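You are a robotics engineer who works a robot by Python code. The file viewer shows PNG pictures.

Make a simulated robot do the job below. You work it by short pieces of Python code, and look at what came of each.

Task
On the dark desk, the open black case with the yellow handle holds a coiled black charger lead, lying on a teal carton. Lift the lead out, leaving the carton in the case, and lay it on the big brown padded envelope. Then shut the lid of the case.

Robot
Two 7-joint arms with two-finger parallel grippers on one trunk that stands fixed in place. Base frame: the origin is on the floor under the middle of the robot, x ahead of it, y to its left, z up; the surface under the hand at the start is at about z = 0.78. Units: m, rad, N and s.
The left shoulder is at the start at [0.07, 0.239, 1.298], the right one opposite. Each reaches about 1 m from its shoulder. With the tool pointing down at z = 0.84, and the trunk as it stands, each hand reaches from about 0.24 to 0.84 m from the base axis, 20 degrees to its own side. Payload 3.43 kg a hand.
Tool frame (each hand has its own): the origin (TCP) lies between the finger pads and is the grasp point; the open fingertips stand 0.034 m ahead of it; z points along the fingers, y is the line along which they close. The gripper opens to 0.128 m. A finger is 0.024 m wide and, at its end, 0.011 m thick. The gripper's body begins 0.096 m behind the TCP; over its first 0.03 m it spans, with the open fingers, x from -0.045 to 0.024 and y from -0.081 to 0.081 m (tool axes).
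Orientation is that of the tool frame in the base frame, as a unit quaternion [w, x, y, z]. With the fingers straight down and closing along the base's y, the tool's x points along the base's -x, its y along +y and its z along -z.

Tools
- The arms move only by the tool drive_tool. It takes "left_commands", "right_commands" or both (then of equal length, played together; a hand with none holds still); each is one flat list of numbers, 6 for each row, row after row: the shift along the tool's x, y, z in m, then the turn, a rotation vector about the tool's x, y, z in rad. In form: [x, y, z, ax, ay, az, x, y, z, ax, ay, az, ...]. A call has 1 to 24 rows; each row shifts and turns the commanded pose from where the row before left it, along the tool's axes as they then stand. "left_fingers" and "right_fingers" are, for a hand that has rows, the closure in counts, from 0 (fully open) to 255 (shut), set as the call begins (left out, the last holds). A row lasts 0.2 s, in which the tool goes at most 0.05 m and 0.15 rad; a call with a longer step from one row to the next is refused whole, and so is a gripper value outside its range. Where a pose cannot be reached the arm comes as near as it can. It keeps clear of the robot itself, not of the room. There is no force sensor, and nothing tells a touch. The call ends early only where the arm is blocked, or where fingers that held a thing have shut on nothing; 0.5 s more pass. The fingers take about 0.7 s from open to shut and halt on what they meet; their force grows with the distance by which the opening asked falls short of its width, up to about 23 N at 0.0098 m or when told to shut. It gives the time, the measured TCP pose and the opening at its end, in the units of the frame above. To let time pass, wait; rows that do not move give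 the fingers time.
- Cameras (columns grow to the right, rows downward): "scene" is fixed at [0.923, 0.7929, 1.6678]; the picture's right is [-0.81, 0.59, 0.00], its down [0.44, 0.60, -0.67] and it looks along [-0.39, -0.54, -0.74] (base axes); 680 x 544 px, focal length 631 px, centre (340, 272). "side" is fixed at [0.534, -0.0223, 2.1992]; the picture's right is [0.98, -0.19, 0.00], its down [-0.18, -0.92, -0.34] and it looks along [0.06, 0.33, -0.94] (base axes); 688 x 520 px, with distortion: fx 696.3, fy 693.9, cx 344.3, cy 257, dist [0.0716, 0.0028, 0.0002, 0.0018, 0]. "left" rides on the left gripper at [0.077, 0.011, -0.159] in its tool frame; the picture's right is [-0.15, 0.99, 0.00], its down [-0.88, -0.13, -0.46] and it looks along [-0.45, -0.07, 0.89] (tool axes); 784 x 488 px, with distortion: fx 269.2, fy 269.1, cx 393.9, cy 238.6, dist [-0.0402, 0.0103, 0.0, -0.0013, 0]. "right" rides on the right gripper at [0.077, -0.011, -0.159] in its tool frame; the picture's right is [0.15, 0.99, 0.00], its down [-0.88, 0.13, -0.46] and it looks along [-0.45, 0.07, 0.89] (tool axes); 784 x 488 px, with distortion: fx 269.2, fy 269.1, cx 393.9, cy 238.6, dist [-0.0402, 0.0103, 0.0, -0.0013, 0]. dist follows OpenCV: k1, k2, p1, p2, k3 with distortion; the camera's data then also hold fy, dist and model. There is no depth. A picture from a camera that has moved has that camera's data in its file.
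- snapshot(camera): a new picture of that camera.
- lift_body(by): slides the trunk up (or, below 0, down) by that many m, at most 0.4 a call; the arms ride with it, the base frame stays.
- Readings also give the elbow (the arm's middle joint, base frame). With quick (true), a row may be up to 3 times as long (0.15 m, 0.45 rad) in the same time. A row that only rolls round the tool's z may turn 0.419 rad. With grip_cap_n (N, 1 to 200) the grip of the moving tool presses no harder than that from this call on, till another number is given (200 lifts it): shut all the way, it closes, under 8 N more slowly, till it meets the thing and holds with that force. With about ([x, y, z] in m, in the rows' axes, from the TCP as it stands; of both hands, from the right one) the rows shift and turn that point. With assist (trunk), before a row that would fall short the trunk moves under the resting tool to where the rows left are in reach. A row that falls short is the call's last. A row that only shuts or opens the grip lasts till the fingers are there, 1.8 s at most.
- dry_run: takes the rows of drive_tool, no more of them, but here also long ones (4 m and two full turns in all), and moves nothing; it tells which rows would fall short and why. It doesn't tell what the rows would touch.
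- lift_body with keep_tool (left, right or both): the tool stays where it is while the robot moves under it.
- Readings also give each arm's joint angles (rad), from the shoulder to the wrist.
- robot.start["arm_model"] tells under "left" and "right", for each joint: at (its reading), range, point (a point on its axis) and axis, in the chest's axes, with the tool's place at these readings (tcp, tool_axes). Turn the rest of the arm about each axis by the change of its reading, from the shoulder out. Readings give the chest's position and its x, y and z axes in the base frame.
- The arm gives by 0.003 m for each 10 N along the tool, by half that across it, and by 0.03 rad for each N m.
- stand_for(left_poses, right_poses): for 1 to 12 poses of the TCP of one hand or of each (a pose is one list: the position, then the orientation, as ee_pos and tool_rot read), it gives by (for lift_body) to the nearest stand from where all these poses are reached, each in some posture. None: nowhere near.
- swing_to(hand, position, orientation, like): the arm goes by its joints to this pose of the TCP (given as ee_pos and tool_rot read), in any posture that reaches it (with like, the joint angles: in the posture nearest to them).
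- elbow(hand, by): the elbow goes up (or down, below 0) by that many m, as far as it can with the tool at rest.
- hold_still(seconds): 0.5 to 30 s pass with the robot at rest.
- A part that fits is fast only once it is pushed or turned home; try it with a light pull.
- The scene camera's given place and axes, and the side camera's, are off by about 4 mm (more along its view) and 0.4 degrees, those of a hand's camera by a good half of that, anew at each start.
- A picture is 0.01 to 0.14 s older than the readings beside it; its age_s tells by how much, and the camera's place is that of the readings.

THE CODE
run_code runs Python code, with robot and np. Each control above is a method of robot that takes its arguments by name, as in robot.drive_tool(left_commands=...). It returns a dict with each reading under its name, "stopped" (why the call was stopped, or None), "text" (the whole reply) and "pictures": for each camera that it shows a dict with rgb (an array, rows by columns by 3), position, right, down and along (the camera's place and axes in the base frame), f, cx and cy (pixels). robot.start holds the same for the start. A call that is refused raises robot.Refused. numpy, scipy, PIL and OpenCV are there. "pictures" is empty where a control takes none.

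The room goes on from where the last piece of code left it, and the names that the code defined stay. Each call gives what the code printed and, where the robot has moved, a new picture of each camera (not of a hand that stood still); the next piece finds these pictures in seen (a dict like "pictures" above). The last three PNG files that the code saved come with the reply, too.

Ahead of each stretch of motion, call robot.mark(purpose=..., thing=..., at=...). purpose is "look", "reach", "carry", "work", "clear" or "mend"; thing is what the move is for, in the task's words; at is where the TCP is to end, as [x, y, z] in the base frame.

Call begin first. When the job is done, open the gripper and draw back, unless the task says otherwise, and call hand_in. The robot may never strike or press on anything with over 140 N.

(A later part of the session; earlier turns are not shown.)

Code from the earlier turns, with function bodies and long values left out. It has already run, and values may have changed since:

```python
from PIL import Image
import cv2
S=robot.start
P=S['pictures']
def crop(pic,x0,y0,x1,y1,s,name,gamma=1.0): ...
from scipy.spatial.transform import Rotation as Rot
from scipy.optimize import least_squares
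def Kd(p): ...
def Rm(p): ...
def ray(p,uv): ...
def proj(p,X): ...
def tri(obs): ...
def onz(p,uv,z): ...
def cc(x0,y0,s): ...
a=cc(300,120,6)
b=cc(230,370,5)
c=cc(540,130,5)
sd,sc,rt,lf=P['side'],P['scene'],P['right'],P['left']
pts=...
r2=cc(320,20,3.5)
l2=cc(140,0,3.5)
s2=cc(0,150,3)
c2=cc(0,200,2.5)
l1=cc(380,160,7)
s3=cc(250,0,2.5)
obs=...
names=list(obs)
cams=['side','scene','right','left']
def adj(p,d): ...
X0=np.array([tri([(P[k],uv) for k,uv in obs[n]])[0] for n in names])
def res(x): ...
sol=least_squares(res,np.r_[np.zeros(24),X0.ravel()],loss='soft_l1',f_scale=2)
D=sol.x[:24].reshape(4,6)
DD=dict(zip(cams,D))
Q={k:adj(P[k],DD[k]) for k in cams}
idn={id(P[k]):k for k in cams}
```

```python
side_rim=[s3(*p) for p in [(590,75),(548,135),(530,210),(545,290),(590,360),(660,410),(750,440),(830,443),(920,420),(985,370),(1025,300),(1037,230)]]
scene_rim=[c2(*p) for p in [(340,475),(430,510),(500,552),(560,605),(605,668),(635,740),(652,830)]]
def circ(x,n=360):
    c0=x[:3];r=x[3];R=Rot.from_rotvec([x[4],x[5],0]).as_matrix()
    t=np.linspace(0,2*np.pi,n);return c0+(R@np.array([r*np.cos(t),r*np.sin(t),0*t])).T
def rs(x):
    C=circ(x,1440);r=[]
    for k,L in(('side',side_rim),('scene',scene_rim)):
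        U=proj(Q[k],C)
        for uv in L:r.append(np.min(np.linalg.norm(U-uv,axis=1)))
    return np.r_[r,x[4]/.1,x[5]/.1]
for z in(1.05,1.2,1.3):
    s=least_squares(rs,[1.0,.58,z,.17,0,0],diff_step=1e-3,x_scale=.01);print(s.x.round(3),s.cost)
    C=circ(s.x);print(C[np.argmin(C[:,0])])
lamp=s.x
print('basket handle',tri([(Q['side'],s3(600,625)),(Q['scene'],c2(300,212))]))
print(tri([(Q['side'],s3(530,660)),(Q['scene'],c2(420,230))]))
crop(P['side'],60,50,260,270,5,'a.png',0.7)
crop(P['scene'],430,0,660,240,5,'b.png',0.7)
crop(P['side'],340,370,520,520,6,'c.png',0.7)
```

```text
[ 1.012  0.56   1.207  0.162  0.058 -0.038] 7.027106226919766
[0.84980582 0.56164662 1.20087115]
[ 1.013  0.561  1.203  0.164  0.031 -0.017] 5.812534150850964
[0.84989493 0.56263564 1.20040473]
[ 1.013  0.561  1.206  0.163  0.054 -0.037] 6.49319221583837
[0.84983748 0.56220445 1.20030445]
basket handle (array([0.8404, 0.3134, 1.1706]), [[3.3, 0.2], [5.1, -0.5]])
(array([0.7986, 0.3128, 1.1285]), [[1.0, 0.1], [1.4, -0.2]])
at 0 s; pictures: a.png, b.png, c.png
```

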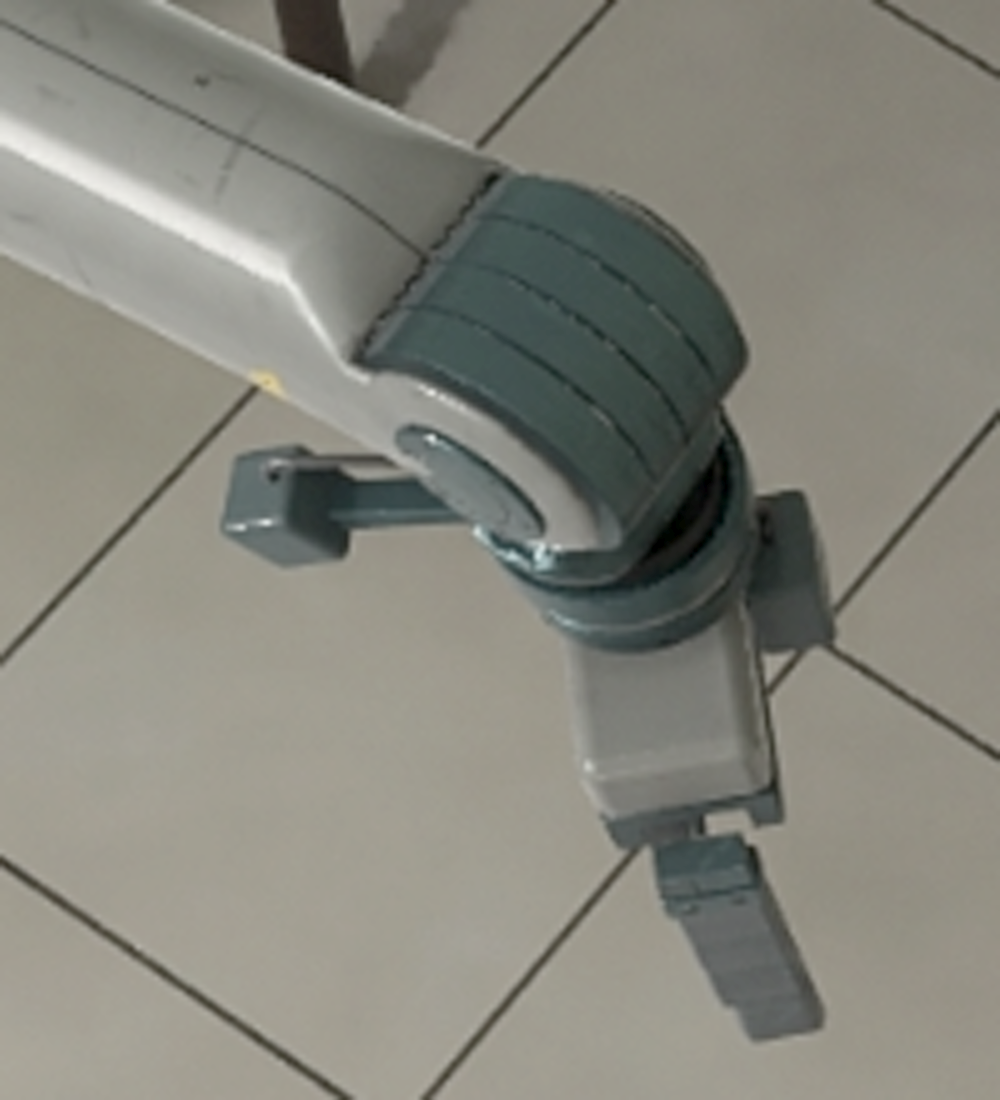

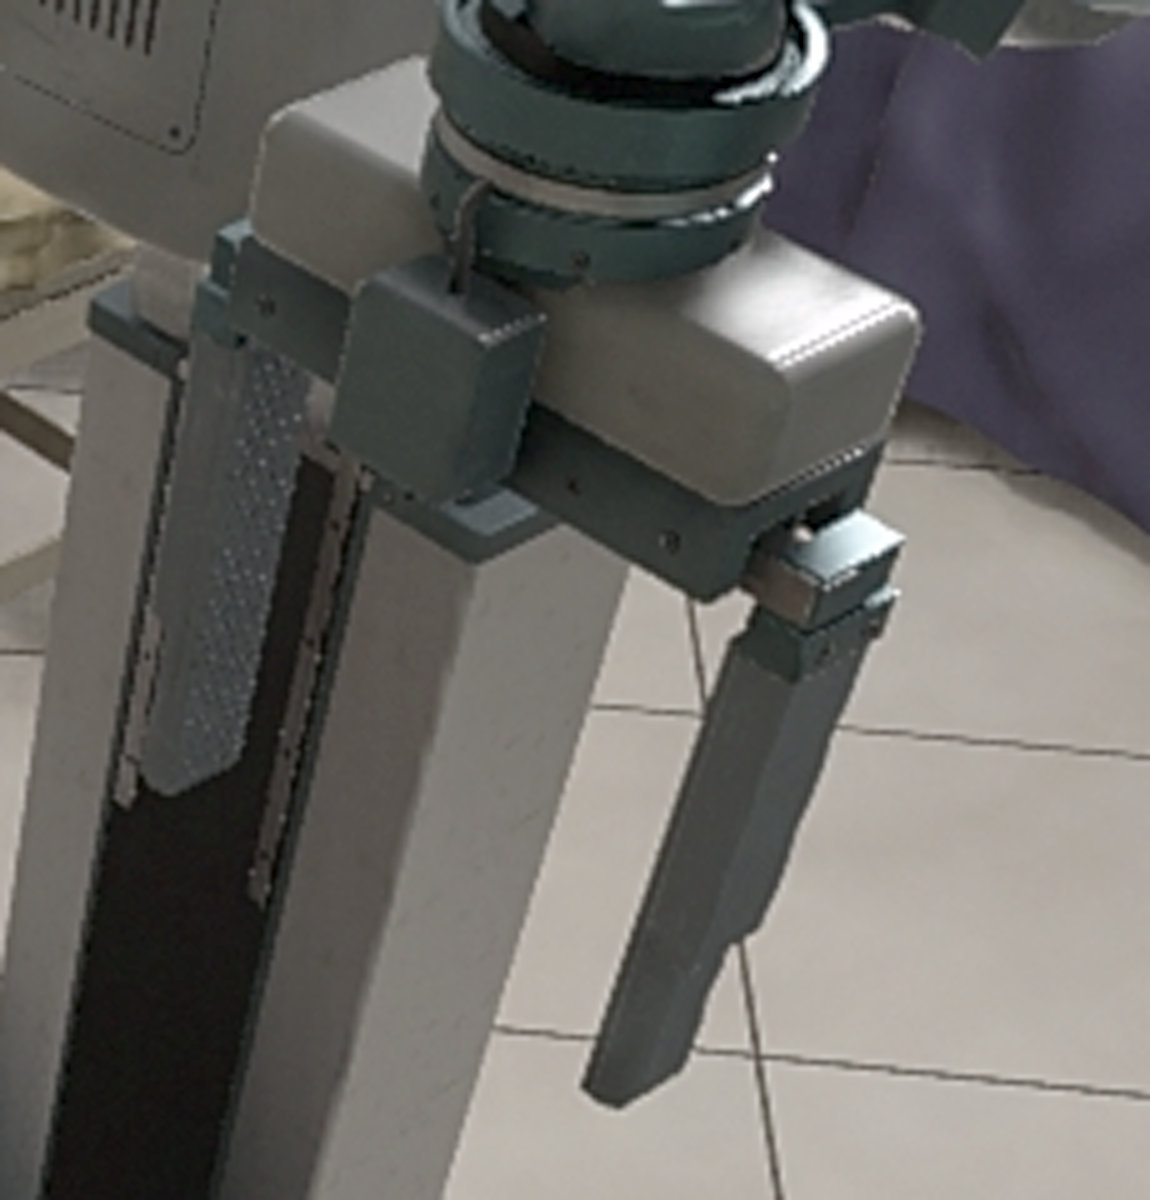

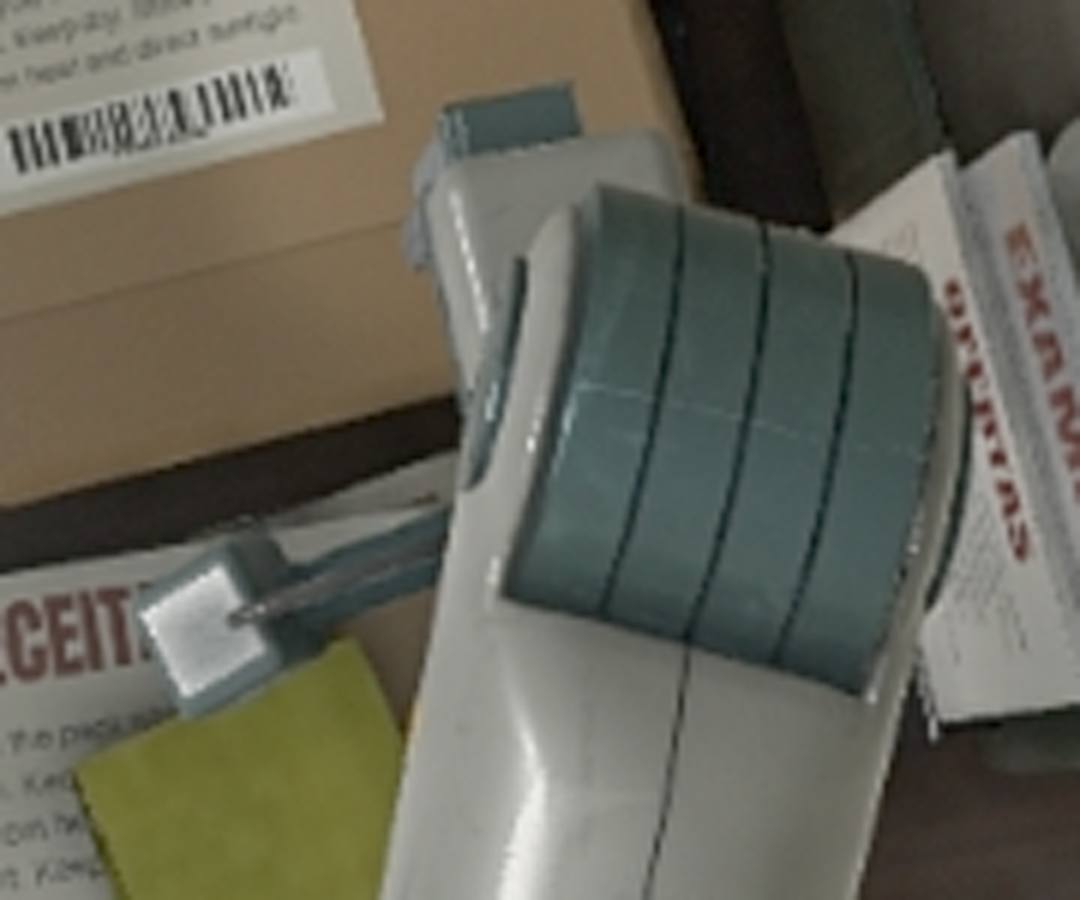

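```python
def dens(L,n=200):
    L=np.array(L,float);t=np.r_[0,np.cumsum(np.linalg.norm(np.diff(L,axis=0),axis=1))];u=np.linspace(0,t[-1],n)
    return np.array([np.interp(u,t,L[:,i]) for i in range(L.shape[1])]).T
hs=dens([s3(*p) for p in[(523,700),(524,675),(530,660),(560,640),(600,622),(680,598),(760,585)]])
for p in [(445,360),(440,300),(433,250),(400,218),(300,212),(200,215),(130,250)]:
    best=min((tri([(Q['side'],tuple(u)),(Q['scene'],c2(*p))]) for u in hs),key=lambda r:np.abs(r[1]).sum());print(p,best)
for p in[(385,705),(590,700),(488,600),(480,797)]:print('coil side',onz(Q['side'],a(*p),.822))
for p in[(357,625),(490,500),(440,745),(600,565)]:print('coil scene',onz(Q['scene'],b(*p),.822))
for p in[(900,428),(1245,345),(1015,912)]:print('env',onz(Q['side'],s2(*p),.838))
def q2R(q):return Rot.from_quat([q[1],q[2],q[3],q[0]])
def R2q(R):q=R.as_quat();return [q[3],q[0],q[1],q[2]]
def rows_from(p0,R0,poses):
    out=[]
    for p,R in poses:
        out+=list(R0.inv().apply(np.array(p)-p0))+list((R0.inv()*R).as_rotvec());p0,R0=np.array(p),R
    return [float(v) for v in out]
def chk(rows):
    r=np.array(rows).reshape(-1,6);return len(r),np.linalg.norm(r[:,:3],axis=1).max().round(4),np.linalg.norm(r[:,3:],axis=1).max().round(4)
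def slerp(R0,R1,t):return R0*Rot.from_rotvec((R0.inv()*R1).as_rotvec()*t)
def ease(n,k=2):
    v=np.minimum(1,np.minimum(np.arange(1,n+1),np.arange(n,0,-1))/(k+1));return np.cumsum(v)/v.sum()
def bez(C,n=300):
    from math import comb
    C=np.array(C,float);m=len(C)-1;t=np.linspace(0,1,n)[:,None]
    return dens(sum(comb(m,i)*t**i*(1-t)**(m-i)*C[i] for i in range(m+1)),1001)
Rdown=q2R([0,0,1,0]);yaw=np.radians(5)
Rg=Rot.from_euler('z',yaw+np.pi/2)*Rdown
print(Rg.as_matrix().round(3))
p0=np.array(S['left_ee_pos']);R0=q2R(S['left_tool_rot'])
pre=np.array([.720,.500,.975])
B=bez([p0,[.62,.47,1.13],[.72,.495,1.07],pre])
poses=[(B[int(round(t*1000))],slerp(R0,Rg,min(1,t/.97))) for t in ease(15)]
rows=rows_from(p0,R0,poses);print(chk(rows))
rows2=rows_from(p0,R0,poses+[([.72,.5,.85],Rg),([.72,.5,.97],Rg),([.645,.27,.95],Rg),([.645,.27,.88],Rg)])
print(robot.dry_run(left_commands=rows2)['text'])
```

```text
(445, 360) (array([0.8074, 0.3138, 1.0373]), [[-0.0, -0.0], [-0.0, 0.0]])
(440, 300) (array([0.8008, 0.3127, 1.0788]), [[-0.0, -0.0], [-0.0, 0.0]])
(433, 250) (array([0.7942, 0.3007, 1.0993]), [[-0.0, -0.0], [-0.0, 0.0]])
(400, 218) (array([0.8075, 0.3147, 1.1444]), [[-0.1, -0.0], [-0.1, 0.0]])
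(300, 212) (array([0.8459, 0.3163, 1.1761]), [[-0.0, -0.0], [-0.1, 0.0]])
(200, 215) (array([0.8811, 0.3144, 1.1966]), [[0.1, 0.0], [0.1, -0.0]])
(130, 250) (array([0.9097, 0.3144, 1.1954]), [[-0.1, 0.0], [-0.2, 0.0]])
coil side [0.6831 0.5063 0.822 ]
coil side [0.7549 0.4947 0.822 ]
coil side [0.7273 0.5392 0.822 ]
coil side [0.7091 0.4659 0.822 ]
coil scene [0.7489 0.4792 0.822 ]
coil scene [0.6986 0.4716 0.822 ]
coil scene [0.7495 0.5195 0.822 ]
coil scene [0.6851 0.5051 0.822 ]
env [0.5289 0.4051 0.838 ]
env [0.7728 0.4202 0.838 ]
env [0.5472 0.0792 0.838 ]
[[ 0.087 -0.996  0.   ]
 [-0.996 -0.087  0.   ]
 [-0.     0.    -1.   ]]
(15, np.float64(0.0318), np.float64(0.1315))
left hand would fall short: row 13, 14, 15, 16, 17, 18, 19 (row 13: joint 1, 2 at its end (1 is at the shoulder); short by 0.006 m and 0.017 rad; another posture of the arm reaches the last pose; with assist the robot looks for a place from which the rows are in reach)
at 0 s; pictures: scene, side
```

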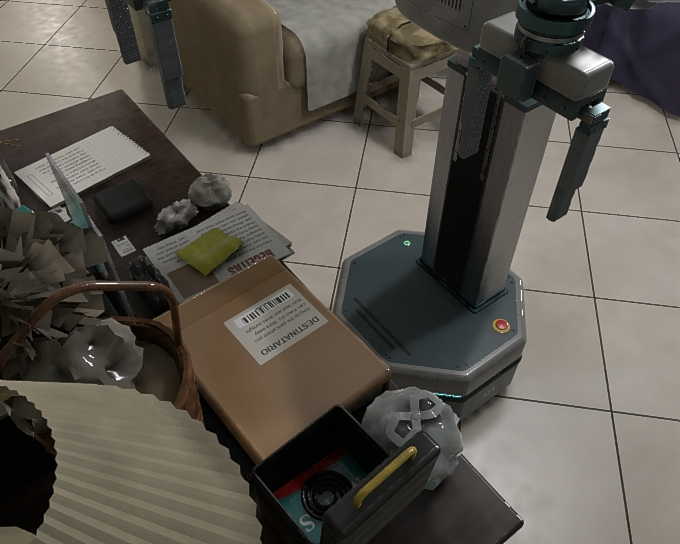

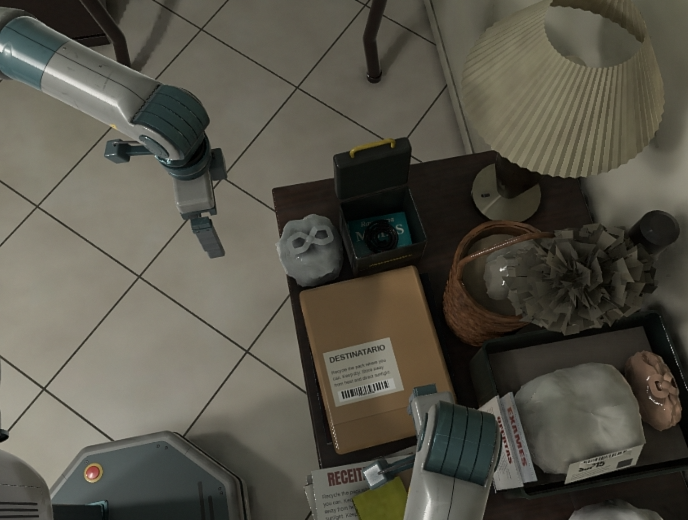

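```python
AM=S['arm_model']['left'];qa=np.array(AM['at']);rng=np.array(AM['range']);PT=np.array(AM['point']);AX=np.array(AM['axis']);AX/=np.linalg.norm(AX,axis=1)[:,None]
CH=np.array(S['chest position']);CA=np.array(S['chest axes']).T
def fk(q,ch=None):
    ch=CH if ch is None else ch
    R=np.eye(3);t=np.zeros(3);J=[]
    for i in range(7):
        J.append(R@PT[i]+t)
        Ri=Rot.from_rotvec(AX[i]*(q[i]-qa[i])).as_matrix()
        t=t+R@(PT[i]-Ri@PT[i]);R=R@Ri
    p=R@np.array(AM['tcp'])+t;Rt=R@np.array(AM['tool_axes']).T
    return ch+CA@p,Rot.from_matrix(CA@Rt),ch+np.array(J)@CA.T
q0=np.array(S['left_joint angles']);p,R,J=fk(q0);print(p,R2q(R));print(J.round(3))
def ik(p,R,qs,w=1e-3,ch=None):
    def f(q):
        pp,RR,_=fk(q,ch);return np.r_[pp-p,.3*(RR*R.inv()).as_rotvec(),w*(q-qs)]
    s=least_squares(f,np.clip(qs,rng[:,0]+.01,rng[:,1]-.01),bounds=(rng[:,0],rng[:,1]));return s.x,np.linalg.norm(s.fun[:6])
rs_=np.random.RandomState(0)
for tgt in (pre,np.array([.72,.5,.85])):
  L=[]
  for i in range(25):
    q,e=ik(tgt,Rg,rs_.uniform(rng[:,0],rng[:,1]))
    if e<1e-3:L.append(q)
  for q in sorted(L,key=lambda q:q[2]):print(q.round(2),fk(q)[2][3].round(3))
  print()
```

```text
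[0.41284094 0.44823341 1.22691054] [np.float64(0.0011885678796514213), np.float64(0.0006108577483526987), np.float64(0.9999990929218215), np.float64(0.00016826984573054004)]
[[0.071 0.164 1.299]
 [0.071 0.241 1.299]
 [0.081 0.362 1.338]
 [0.136 0.642 1.438]
 [0.238 0.596 1.454]
 [0.412 0.448 1.463]
 [0.412 0.448 1.408]]
[ 1.83  0.65 -2.57  0.99 -0.86  1.05 -1.45] [0.417 0.486 1.361]
[ 1.74  0.73 -2.29  0.99 -1.11  1.15 -1.37] [0.405 0.508 1.334]
[ 1.73  0.73 -2.27  0.99 -1.12  1.16 -1.36] [0.404 0.509 1.332]
[ 1.72  0.74 -2.23  0.99  1.99 -1.18  1.79] [0.403 0.511 1.328]
[ 1.59  0.79 -1.92  0.99 -1.37  1.3  -1.31] [0.393 0.524 1.295]
[ 1.58  0.79 -1.9   0.99 -1.38  1.31 -1.31] [0.393 0.524 1.293]
[ 1.23  0.78 -1.09  0.99 -1.9   1.63 -1.33] [0.383 0.52  1.203]
[ 0.99  0.55 -0.3   0.99 -2.55  1.92 -1.56] [0.397 0.456 1.122]
[ 0.97  0.47 -0.11  0.99  0.39 -1.97  1.48] [0.405 0.431 1.109]
[ 0.97  0.43 -0.02  0.99 -2.86  1.98 -1.72] [0.41  0.417 1.104]
[ 1.09  0.1   0.72  0.99 -0.62 -1.91  0.96] [0.458 0.305 1.124]
[ 1.17  0.03  0.96  0.99  2.26  1.81 -2.29] [0.472 0.278 1.151]
[ 1.19  0.01  1.    0.99 -0.92 -1.79  0.84] [0.474 0.274 1.156]
[ 1.27 -0.03  1.19  0.99 -1.11 -1.7   0.78] [0.483 0.26  1.182]
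[ 1.27 -0.03  1.19  0.99  2.03  1.7  -2.36] [0.484 0.26  1.183]
[ 1.38 -0.05  1.45  0.99  1.79  1.56 -2.41] [0.493 0.25  1.222]
[ 1.4  -0.06  1.48  0.99 -1.38 -1.54  0.73] [0.494 0.249 1.227]
[ 1.76  0.08  2.35  0.99  0.91  1.07 -2.3 ] [0.493 0.296 1.356]

[ 1.57  0.58 -2.57  0.8   2.39 -0.92  1.59] [0.439 0.459 1.27 ]
[ 1.57  0.58 -2.57  0.8   2.39 -0.92  1.59] [0.439 0.459 1.27 ]
[ 1.55  0.6  -2.48  0.8   2.3  -0.95  1.62] [0.435 0.465 1.265]
[ 1.53  0.62 -2.41  0.8  -0.91  0.97 -1.5 ] [0.432 0.47  1.26 ]
[ 1.4   0.69 -1.97  0.8  -1.3   1.12 -1.41] [0.412 0.49  1.226]
[ 1.09  0.68 -1.12  0.8   1.21 -1.41  1.72] [0.388 0.488 1.15 ]
[ 1.07  0.67 -1.04  0.8   1.16 -1.44  1.71] [0.387 0.486 1.144]
[ 1.    0.63 -0.82  0.8   0.99 -1.51  1.66] [0.385 0.475 1.124]
[ 0.9   0.49 -0.3   0.8   0.54 -1.66  1.51] [0.388 0.434 1.085]
[ 0.88  0.44 -0.15  0.8  -2.74  1.69 -1.69] [0.392 0.419 1.077]
[ 0.88  0.4  -0.03  0.8  -2.86  1.7  -1.74] [0.395 0.406 1.072]
[ 0.93  0.21  0.5   0.8   2.86  1.7  -1.99] [0.42  0.345 1.072]
[ 0.96  0.16  0.66  0.8  -0.45 -1.68  1.08] [0.429 0.327 1.08 ]
[ 0.99  0.12  0.79  0.8  -0.58 -1.65  1.03] [0.437 0.315 1.087]
[ 1.4   0.04  1.97  0.8  -1.72 -1.17  0.81] [0.488 0.288 1.212]
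[ 1.51  0.11  2.33  0.8  -2.1  -1.01  0.88] [0.491 0.313 1.25 ]
at 0 s; pictures: none, as the robot has not moved
```

```python
for tgt in ([.72,.5,.975],[.70,.48,1.03],[.66,.46,1.08]):
  for seed in ([1.5,.8,-1.7,.99,-1.5,1.4,-1.3],[1.2,.8,-1.1,.99,-1.9,1.6,-1.3]):
    q1,e=ik(np.array(tgt),Rg,np.array(seed));print(tgt,q1.round(2),e)
    for t in np.linspace(0,1,11):
        p,R,J=fk(q0+(q1-q0)*t);print('  ',p.round(3),R.apply([0,0,1]).round(2),R.apply([0,1,0]).round(2),'el',J[3].round(2))
```

```text
[0.72, 0.5, 0.975] [ 1.5   0.81 -1.7   0.99 -1.51  1.39 -1.3 ] 1.2173659224892438e-07
   [0.413 0.448 1.227] [ 0.  0. -1.] [0. 1. 0.] el [0.14 0.64 1.44]
   [0.425 0.497 1.204] [ 0.04 -0.11 -0.99] [-0.29  0.95 -0.11] el [0.11 0.66 1.4 ]
   [0.438 0.534 1.167] [ 0.07 -0.21 -0.98] [-0.53  0.82 -0.21] el [0.1  0.67 1.35]
   [0.456 0.556 1.119] [ 0.08 -0.29 -0.95] [-0.71  0.66 -0.26] el [0.1  0.67 1.3 ]
   [0.48  0.561 1.067] [ 0.08 -0.36 -0.93] [-0.83  0.49 -0.27] el [0.12 0.66 1.26]
   [0.51  0.551 1.017] [ 0.06 -0.4  -0.91] [-0.91  0.35 -0.22] el [0.16 0.65 1.22]
   [0.546 0.532 0.975] [ 0.03 -0.41 -0.91] [-0.96  0.25 -0.15] el [0.2  0.64 1.2 ]
   [0.585 0.51  0.945] [-0.01 -0.38 -0.92] [-0.98  0.17 -0.06] el [0.25 0.62 1.2 ]
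   [0.627 0.493 0.933] [-0.03 -0.3  -0.95] [-1.    0.09  0.  ] el [0.3  0.59 1.21]
   [0.672 0.489 0.941] [-0.03 -0.17 -0.98] [-1.    0.01  0.03] el [0.35 0.56 1.23]
   [0.72  0.5   0.975] [-0. -0. -1.] [-1.   -0.09  0.  ] el [0.39 0.53 1.27]
[0.72, 0.5, 0.975] [ 1.23  0.78 -1.1   0.99 -1.9   1.62 -1.33] 3.174081838414456e-07
   [0.413 0.448 1.227] [ 0.  0. -1.] [0. 1. 0.] el [0.14 0.64 1.44]
   [0.431 0.502 1.213] [ 0.07 -0.07 -1.  ] [-0.28  0.96 -0.08] el [0.11 0.66 1.4 ]
   [0.447 0.549 1.186] [ 0.11 -0.12 -0.99] [-0.51  0.84 -0.17] el [0.1  0.67 1.35]
   [0.464 0.584 1.147] [ 0.14 -0.18 -0.97] [-0.69  0.69 -0.23] el [0.1  0.67 1.3 ]
   [0.486 0.603 1.1  ] [ 0.15 -0.22 -0.96] [-0.82  0.52 -0.25] el [0.12 0.67 1.26]
   [0.514 0.605 1.053] [ 0.14 -0.26 -0.96] [-0.9   0.37 -0.23] el [0.15 0.65 1.22]
   [0.549 0.594 1.01 ] [ 0.11 -0.27 -0.96] [-0.95  0.24 -0.18] el [0.19 0.64 1.19]
   [0.588 0.572 0.977] [ 0.07 -0.26 -0.96] [-0.98  0.14 -0.11] el [0.24 0.62 1.17]
   [0.631 0.546 0.959] [ 0.03 -0.21 -0.98] [-1.    0.06 -0.05] el [0.29 0.59 1.17]
   [0.675 0.52  0.957] [ 0.01 -0.12 -0.99] [-1.   -0.01 -0.  ] el [0.34 0.56 1.18]
   [0.72  0.5   0.975] [ 0.  0. -1.] [-1.   -0.09 -0.  ] el [0.38 0.52 1.2 ]
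[0.7, 0.48, 1.03] [ 1.59  0.87 -1.7   1.18 -1.52  1.47 -1.18] 2.036946076293408e-06
   [0.413 0.448 1.227] [ 0.  0. -1.] [0. 1. 0.] el [0.14 0.64 1.44]
   [0.421 0.493 1.207] [ 0.03 -0.09 -1.  ] [-0.29  0.95 -0.1 ] el [0.11 0.66 1.4 ]
   [0.432 0.527 1.174] [ 0.06 -0.18 -0.98] [-0.52  0.83 -0.19] el [0.1  0.67 1.36]
   [0.447 0.545 1.133] [ 0.07 -0.26 -0.96] [-0.69  0.68 -0.24] el [0.1  0.67 1.31]
   [0.47  0.548 1.09 ] [ 0.07 -0.33 -0.94] [-0.82  0.52 -0.25] el [0.12 0.67 1.27]
   [0.501 0.538 1.048] [ 0.05 -0.37 -0.93] [-0.9   0.39 -0.21] el [0.15 0.66 1.24]
   [0.536 0.518 1.015] [ 0.03 -0.38 -0.92] [-0.95  0.28 -0.14] el [0.19 0.64 1.22]
   [0.575 0.496 0.994] [-0.01 -0.36 -0.93] [-0.98  0.2  -0.07] el [0.24 0.63 1.22]
   [0.616 0.478 0.987] [-0.03 -0.28 -0.96] [-0.99  0.12 -0.  ] el [0.29 0.6  1.23]
   [0.658 0.472 0.997] [-0.03 -0.16 -0.99] [-1.    0.02  0.03] el [0.33 0.58 1.26]
   [0.7  0.48 1.03] [-0. -0. -1.] [-1.   -0.09  0.  ] el [0.37 0.55 1.3 ]
[0.7, 0.48, 1.03] [ 1.27  0.84 -1.08  1.18 -1.86  1.73 -1.21] 1.6255456850967155e-06
   [0.413 0.448 1.227] [ 0.  0. -1.] [0. 1. 0.] el [0.14 0.64 1.44]
   [0.426 0.498 1.215] [ 0.06 -0.05 -1.  ] [-0.27  0.96 -0.07] el [0.11 0.66 1.4 ]
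   [0.438 0.54  1.191] [ 0.1  -0.11 -0.99] [-0.5   0.85 -0.14] el [0.1  0.67 1.35]
   [0.452 0.57  1.157] [ 0.12 -0.16 -0.98] [-0.68  0.71 -0.19] el [0.1  0.67 1.31]
   [0.473 0.585 1.118] [ 0.12 -0.2  -0.97] [-0.81  0.55 -0.22] el [0.12 0.67 1.27]
   [0.5   0.586 1.079] [ 0.11 -0.23 -0.97] [-0.89  0.4  -0.2 ] el [0.14 0.66 1.23]
   [0.534 0.575 1.045] [ 0.09 -0.25 -0.96] [-0.95  0.28 -0.16] el [0.18 0.64 1.2 ]
   [0.573 0.554 1.02 ] [ 0.05 -0.24 -0.97] [-0.98  0.17 -0.1 ] el [0.23 0.62 1.19]
   [0.615 0.528 1.008] [ 0.02 -0.2  -0.98] [-1.    0.09 -0.04] el [0.28 0.6  1.19]
   [0.657 0.502 1.01 ] [ 0.   -0.12 -0.99] [-1.  0. -0.] el [0.32 0.57 1.2 ]
   [0.7  0.48 1.03] [-0. -0. -1.] [-1.   -0.09  0.  ] el [0.37 0.54 1.22]
[0.66, 0.46, 1.08] [ 1.67  0.96 -1.68  1.4  -1.51  1.55 -1.05] 3.7063031986336323e-06
   [0.413 0.448 1.227] [ 0.  0. -1.] [0. 1. 0.] el [0.14 0.64 1.44]
   [0.416 0.489 1.21 ] [ 0.03 -0.07 -1.  ] [-0.28  0.96 -0.08] el [0.11 0.66 1.4 ]
   [0.423 0.518 1.183] [ 0.05 -0.15 -0.99] [-0.51  0.85 -0.16] el [0.1  0.66 1.36]
   [0.435 0.533 1.149] [ 0.06 -0.23 -0.97] [-0.68  0.7  -0.21] el [0.1  0.67 1.32]
   [0.455 0.534 1.114] [ 0.06 -0.29 -0.96] [-0.8   0.56 -0.22] el [0.11 0.67 1.29]
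   [0.483 0.523 1.082] [ 0.05 -0.33 -0.94] [-0.88  0.43 -0.19] el [0.14 0.66 1.26]
   [0.515 0.504 1.057] [ 0.02 -0.34 -0.94] [-0.94  0.32 -0.14] el [0.18 0.65 1.24]
   [0.551 0.482 1.043] [-0.01 -0.32 -0.95] [-0.97  0.23 -0.07] el [0.22 0.64 1.24]
   [0.588 0.464 1.04 ] [-0.02 -0.25 -0.97] [-0.99  0.14 -0.01] el [0.27 0.62 1.25]
   [0.625 0.456 1.052] [-0.02 -0.15 -0.99] [-1.    0.04  0.02] el [0.31 0.6  1.28]
   [0.66 0.46 1.08] [-0. -0. -1.] [-1.   -0.09  0.  ] el [0.34 0.57 1.32]
[0.66, 0.46, 1.08] [ 1.29  0.92 -1.05  1.4  -1.79  1.83 -1.07] 3.2985987177093947e-06
   [0.413 0.448 1.227] [ 0.  0. -1.] [0. 1. 0.] el [0.14 0.64 1.44]
   [0.42  0.493 1.216] [ 0.04 -0.04 -1.  ] [-0.26  0.96 -0.05] el [0.11 0.66 1.4 ]
   [0.427 0.529 1.196] [ 0.07 -0.09 -0.99] [-0.49  0.87 -0.11] el [0.1  0.66 1.36]
   [0.438 0.553 1.168] [ 0.09 -0.13 -0.99] [-0.66  0.73 -0.16] el [0.1  0.67 1.32]
   [0.455 0.564 1.137] [ 0.09 -0.17 -0.98] [-0.79  0.58 -0.18] el [0.11 0.67 1.28]
   [0.479 0.564 1.106] [ 0.08 -0.21 -0.98] [-0.88  0.44 -0.17] el [0.14 0.66 1.25]
   [0.509 0.552 1.08 ] [ 0.06 -0.22 -0.97] [-0.94  0.31 -0.13] el [0.17 0.65 1.22]
   [0.544 0.533 1.062] [ 0.04 -0.21 -0.98] [-0.98  0.2  -0.08] el [0.21 0.63 1.21]
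   [0.582 0.509 1.055] [ 0.01 -0.17 -0.98] [-0.99  0.11 -0.03] el [0.26 0.61 1.2 ]
   [0.622 0.483 1.061] [-0.   -0.1  -0.99] [-1.    0.01  0.  ] el [0.3  0.59 1.21]
   [0.66 0.46 1.08] [-0. -0. -1.] [-1.   -0.09  0.  ] el [0.35 0.56 1.24]
at 0 s; pictures: none, as the robot has not moved
```

```python
tgt=np.array([.712,.488,1.03])
q1,e=ik(tgt,Rg,np.array([1.55,.85,-1.65,1.1,-1.55,1.45,-1.2]));print(q1.round(2))
robot.mark(purpose='reach',thing='coiled black charger lead',at=[.720,.501,.852])
r=robot.swing_to(hand='left',position=tgt.tolist(),orientation=[float(v) for v in R2q(Rg)],like=q1.tolist())
print(r['text'])
```

```text
[ 1.56  0.85 -1.65  1.1  -1.54  1.49 -1.23]
time_s: 6.4
left_ee_pos: [0.7123, 0.4889, 1.03]
left_tool_rot: [-0.001, 0.738, -0.674, 0.001]
left_grip_width: 0.128
left_joint angles: [1.581, 0.864, -1.665, 1.136, -1.532, 1.489, -1.211]
left_elbow: [0.3748, 0.5452, 1.2943]
right_ee_pos: [0.663, 0.0208, 1.2355]
right_tool_rot: [-0.001, 0.0, 1.0, -0.001]
right_grip_width: 0.128
right_joint angles: [1.782, 0.127, -1.412, 1.227, -1.435, 1.812, -2.009]
right_elbow: [0.4849, -0.2618, 1.3876]
trunk travel left (down, up): [-0.778, 0.162]
chest position: [0.0057, 0.0022, 1.2942]
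chest axes: [[1.0, 0.0, -0.0049], [0.0, 1.0, -0.0017], [0.0049, 0.0017, 1.0]]
at 6 s; pictures: scene, left, side
```

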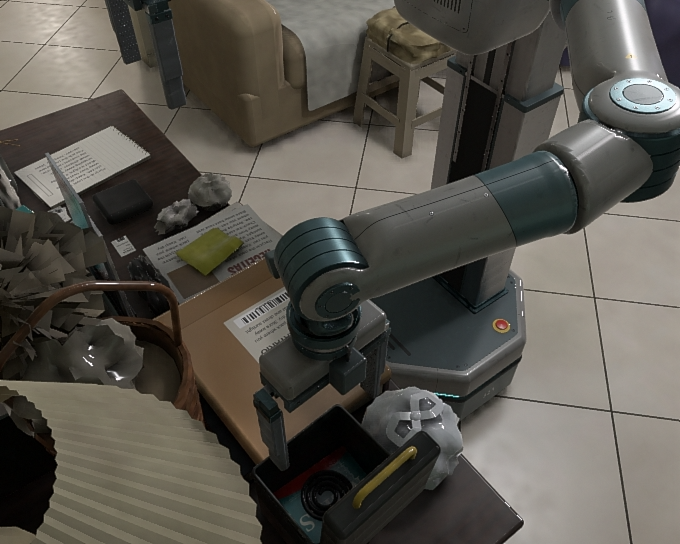

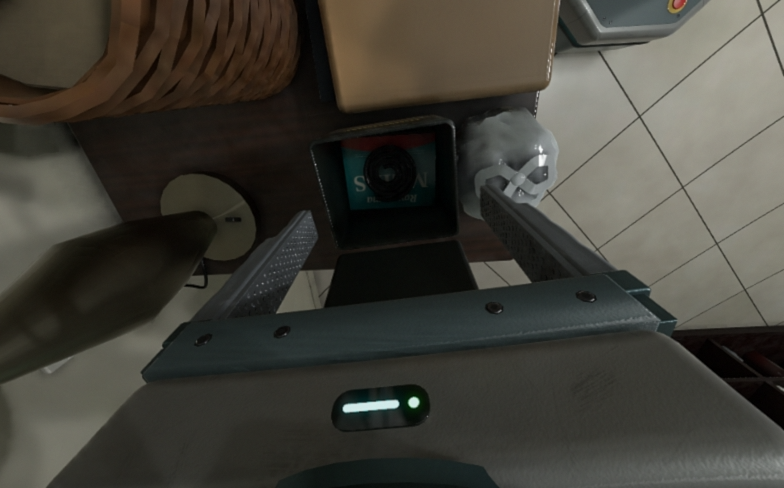

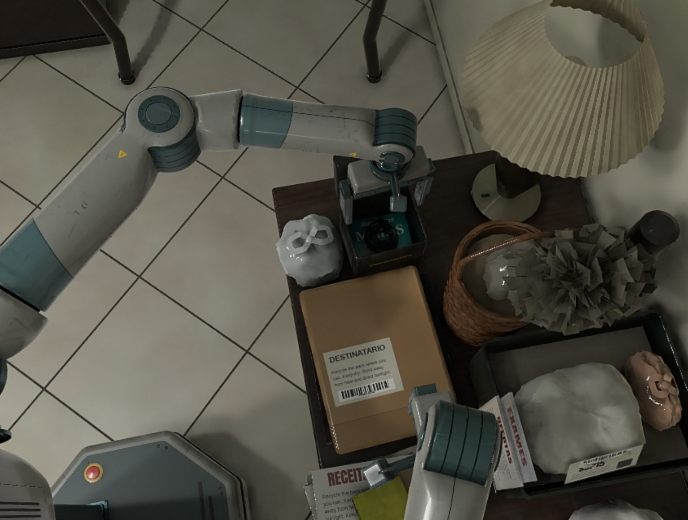

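```python
def snap(cam,n=6):
    L=[robot.snapshot(camera=cam)['pictures'][cam] for i in range(n)]
    p=dict(L[-1]);p['rgb']=np.mean([l['rgb'].astype(np.float32) for l in L],axis=0);return p
def crop(pic,x0,y0,x1,y1,s,name,gamma=1.0,gain=1,marks=None):
    im=cv2.resize(pic['rgb'][y0:y1,x0:x1].astype(np.float32),None,fx=s,fy=s,interpolation=cv2.INTER_CUBIC)
    im=np.ascontiguousarray((255*np.clip(gain*im/255.,0,1)**gamma).astype(np.uint8))
    if marks is not None:
        for u in proj(pic,marks):cv2.circle(im,(int(round((u[0]-x0+.5)*s-.5)),int(round((u[1]-y0+.5)*s-.5))),2,(255,0,255),-1)
    Image.fromarray(im).save(name)
L1=snap('left');r1=r;SC1=snap('scene',3);SD1=snap('side',3)
Rt0=q2R(S['left_tool_rot'])
def adjL(p,r):
    M=q2R(r['left_tool_rot'])*Rt0.inv();return adj(p,np.r_[M.apply(DD['left'][:3]),M.apply(DD['left'][3:])])
crop(L1,290,95,490,275,6,'a.png',0.55,2)
tp=np.array(r['left_ee_pos'])+q2R(r['left_tool_rot']).apply([[sx*.012,sy*w,.034] for sx in(-1,1) for sy in(-1,1) for w in(.064,.075)])
crop(adj(SC1,DD['scene']),240,340,440,540,6,'b.png',0.6,1.5,tp)
crop(adj(SD1,DD['side']),320,160,450,290,8,'c.png',0.6,1.5,tp)
```

```text
at 6 s; pictures: a.png, b.png, c.png
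```

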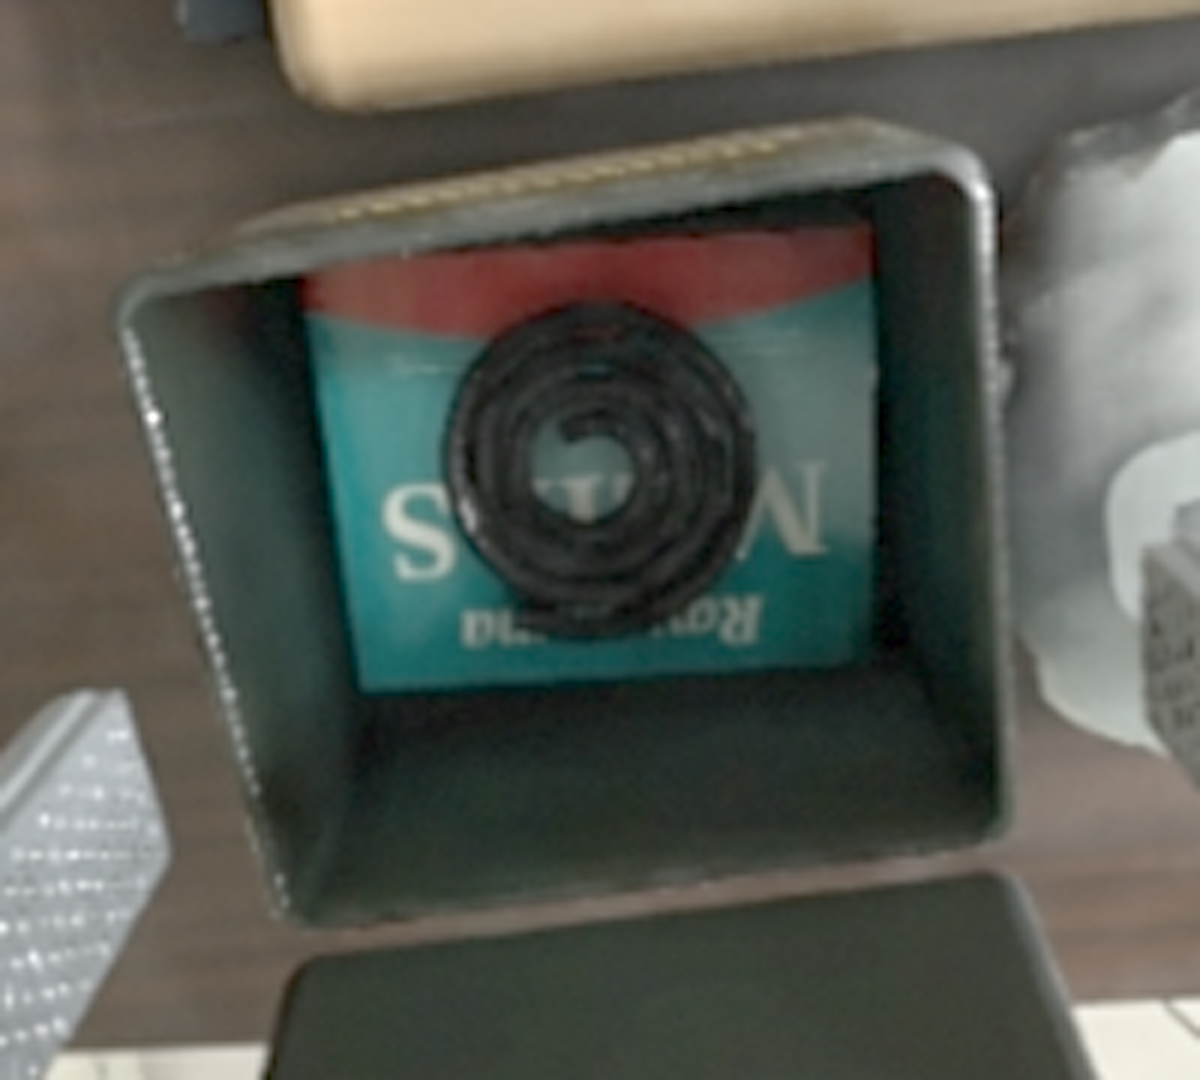

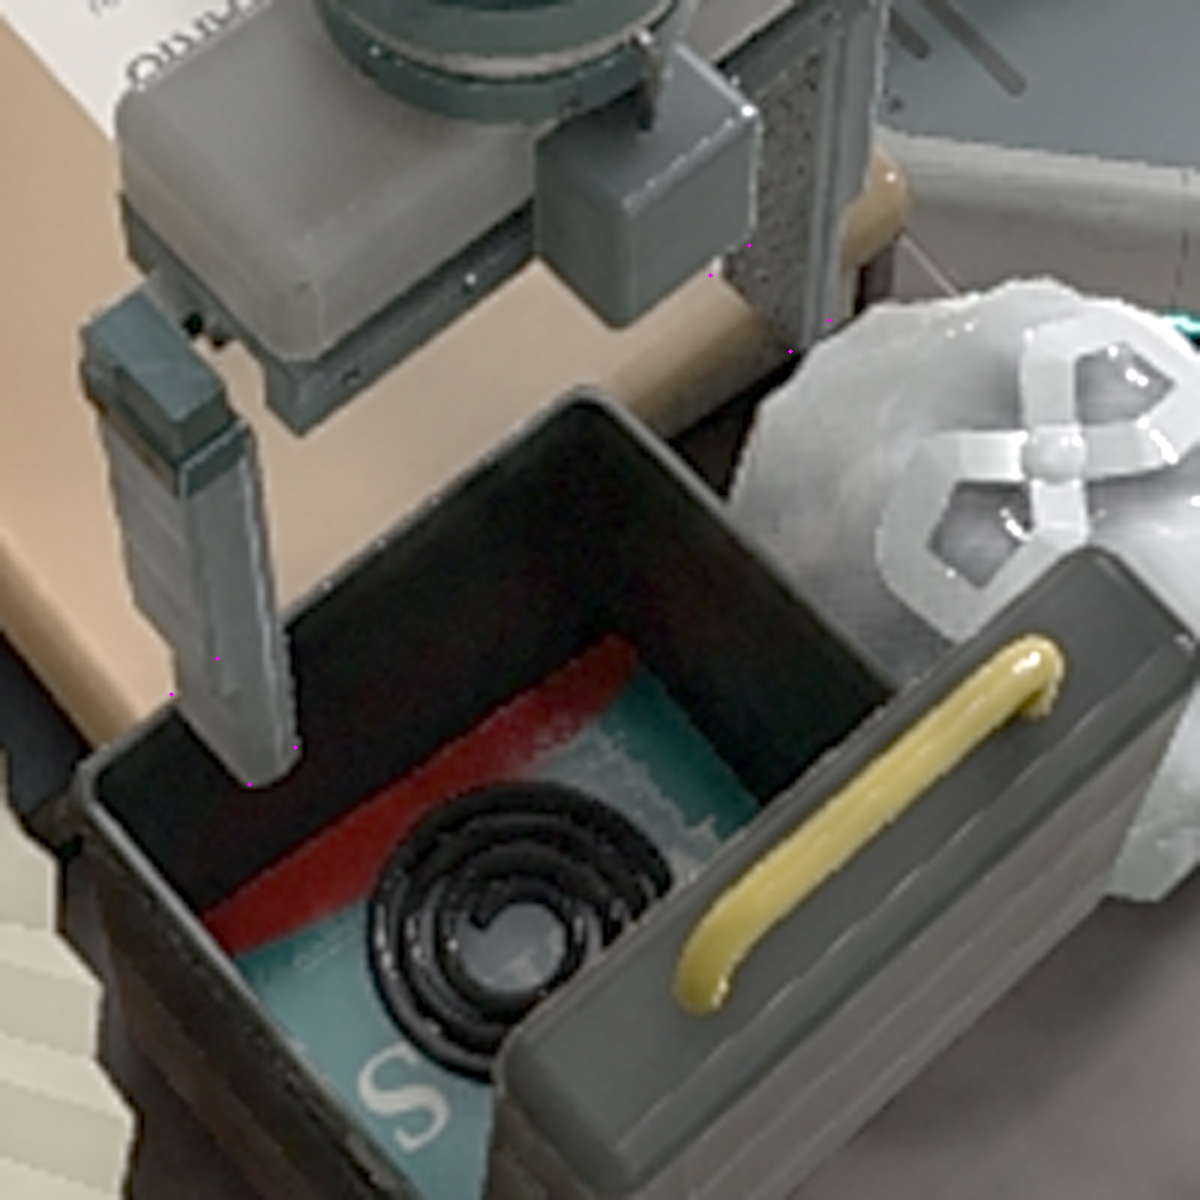

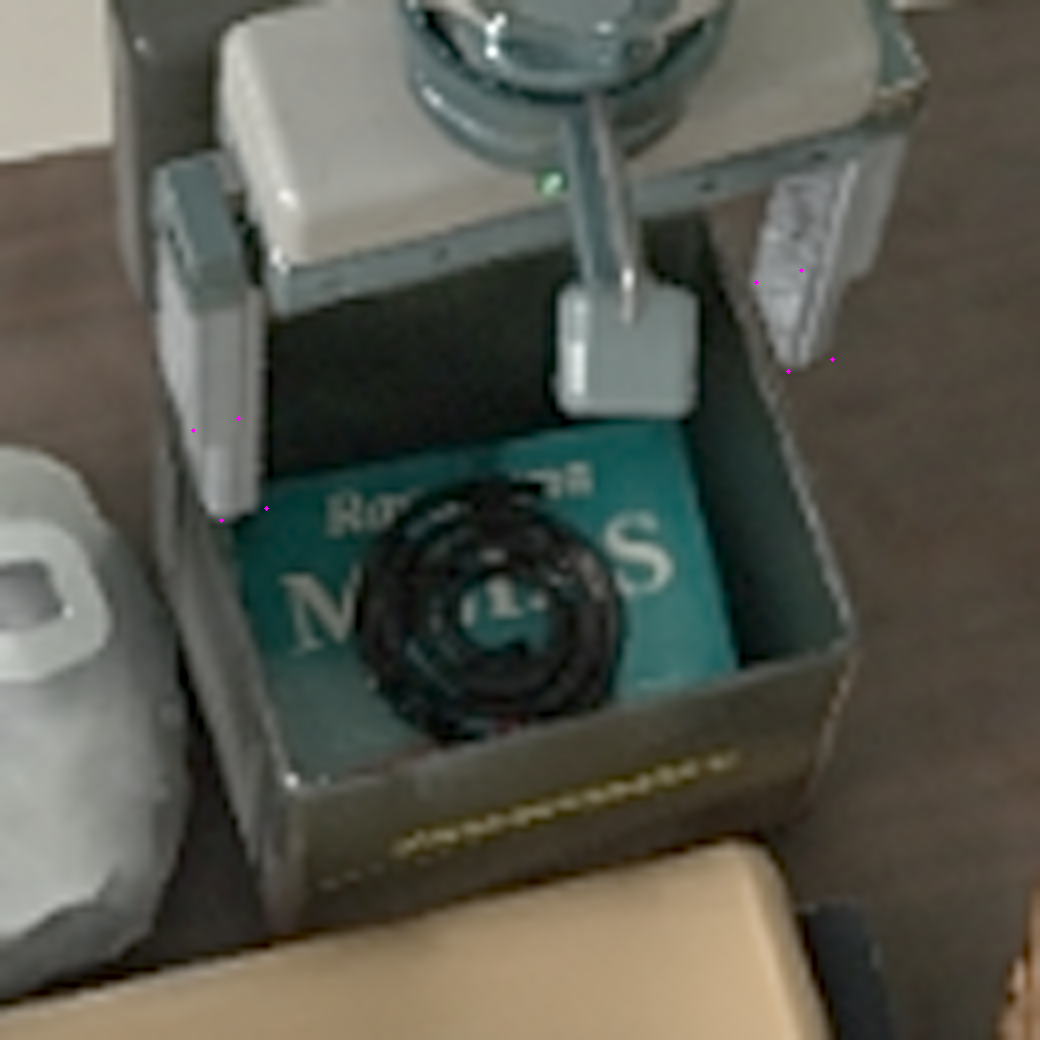

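```python
LA=adjL(L1,r1);m=cc(290,95,6);n_=cc(240,340,6);o_=cc(320,160,8)
T={'S':[(LA,m(417,533)),(Q['scene'],n_(403,1097)),(Q['side'],o_(638,553)),(Q['left'],l1(415,855))],
'carton NF':[(LA,m(873,222)),(Q['scene'],n_(620,632))],
'carton red':[(LA,m(875,277)),(Q['scene'],n_(645,670))],
'carton FB':[(LA,m(362,692)),(Q['side'],a(628,547)),(Q['left'],l1(522,878)),(Q['right'],c(322,498))],
'coil end':[(LA,m(568,432)),(Q['scene'],n_(480,920)),(Q['side'],o_(522,648))],
'rimNF':[(LA,m(975,165)),(Q['scene'],n_(585,393)),(Q['side'],o_(295,783)),(Q['right'],c(352,245))],
'rimFF':[(LA,m(127,297)),(Q['scene'],n_(82,783)),(Q['side'],o_(850,640)),(Q['right'],c(220,580))],
'rimNB':[(LA,m(1005,835)),(Q['right'],c(652,268)),(Q['left'],l1(577,672))],
'rimFB':[(LA,m(293,925)),(Q['right'],c(492,592))],
'lidN':[(LA,m(1005,872)),(Q['right'],c(690,277)),(Q['left'],l1(600,680)),(Q['side'],a(240,477))],
'lidF':[(LA,m(303,960)),(Q['right'],c(515,600)),(Q['side'],a(645,378))],
}
for k,v in T.items():print(k,*tri(v))
ol=[(447,470),(470,370),(530,315),(600,300),(670,320),(730,380),(757,470),(735,560),(680,615),(590,640),(510,605),(462,540)]
os_=[(368,930),(385,865),(430,815),(500,783),(560,782),(620,808),(665,860),(378,990),(420,1050),(480,1080)]
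od=[(357,620),(380,545),(430,492),(490,478),(560,505),(605,560),(626,630),(612,690),(380,690),(425,735)]
for z in(.819,.823,.827):
  for p,L,f in((LA,ol,m),(Q['scene'],os_,n_),(Q['side'],od,o_)):
    X=np.array([onz(p,f(*u),z) for u in L])[:,:2]
    s=least_squares(lambda x:np.linalg.norm(X-x[:2],axis=1)-x[2],[.72,.5,.035]);print(z,s.x.round(4),(s.fun*1000).round(1))
```

```text
S [0.7633 0.5127 0.8162] [[0.8, 1.3], [-0.4, -0.1], [0.4, 0.3], [-0.3, -0.1]]
carton NF [0.6556 0.4489 0.809 ] [[0.6, 0.2], [-0.5, 0.2]]
carton red [0.6557 0.4604 0.8082] [[0.0, 0.0], [-0.0, 0.0]]
carton FB [0.7815 0.5519 0.8159] [[0.9, 1.3], [-0.1, 0.4], [-0.0, 0.4], [-0.7, 0.1]]
coil end [0.7263 0.4905 0.8179] [[0.4, 1.1], [-0.3, -0.2], [0.2, 0.5]]
rimNF [0.6522 0.4335 0.9003] [[-0.8, 1.8], [1.0, -0.6], [0.5, 1.3], [0.3, 0.3]]
rimFF [0.7953 0.446  0.9026] [[0.7, 2.0], [0.3, -0.7], [0.2, 0.5], [-0.4, 0.3]]
rimNB [0.6416 0.5576 0.899 ] [[-0.5, 0.6], [0.4, 0.0], [-0.5, -0.3]]
rimFB [0.7829 0.5655 0.9063] [[1.5, 0.1], [-0.5, 0.7]]
lidN [0.6418 0.5636 0.9069] [[0.4, 1.8], [-0.8, -0.1], [-0.1, 0.2], [0.0, 0.5]]
lidF [0.7831 0.5733 0.9098] [[0.1, 1.2], [-0.6, 0.5], [-0.5, 0.5]]
0.819 [0.72   0.4992 0.0375] [-2.1  0.1  1.4  1.4  0.5 -1.2 -1.6 -0.4  0.7  2.2  0.4 -1.5]
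0.819 [0.7192 0.4994 0.0361] [ 0.1  0.2 -0.4 -0.2  0.2  0.2 -0.   0.1  0.2 -0.3]
0.819 [0.7196 0.5023 0.0371] [-1.6 -1.7  1.6  2.4 -0.  -2.5 -0.8  1.3 -0.4  1.6]
0.823 [0.7198 0.4983 0.0371] [-2.   0.2  1.4  1.4  0.5 -1.2 -1.6 -0.3  0.7  2.2  0.4 -1.5]
0.823 [0.7201 0.5008 0.0359] [ 0.1  0.2 -0.5 -0.3  0.2  0.2 -0.   0.2  0.1 -0.3]
0.823 [0.7191 0.5008 0.037 ] [-1.6 -1.7  1.6  2.5 -0.  -2.4 -0.9  1.3 -0.4  1.7]
0.827 [0.7196 0.4974 0.0367] [-2.   0.2  1.4  1.4  0.5 -1.2 -1.6 -0.4  0.7  2.2  0.4 -1.5]
0.827 [0.7211 0.5022 0.0357] [ 0.1  0.2 -0.4 -0.2  0.2  0.2 -0.   0.1  0.2 -0.3]
0.827 [0.7185 0.4993 0.0369] [-1.5 -1.8  1.6  2.5 -0.1 -2.4 -0.8  1.3 -0.4  1.7]
at 6 s; pictures: none, as the robot has not moved
```

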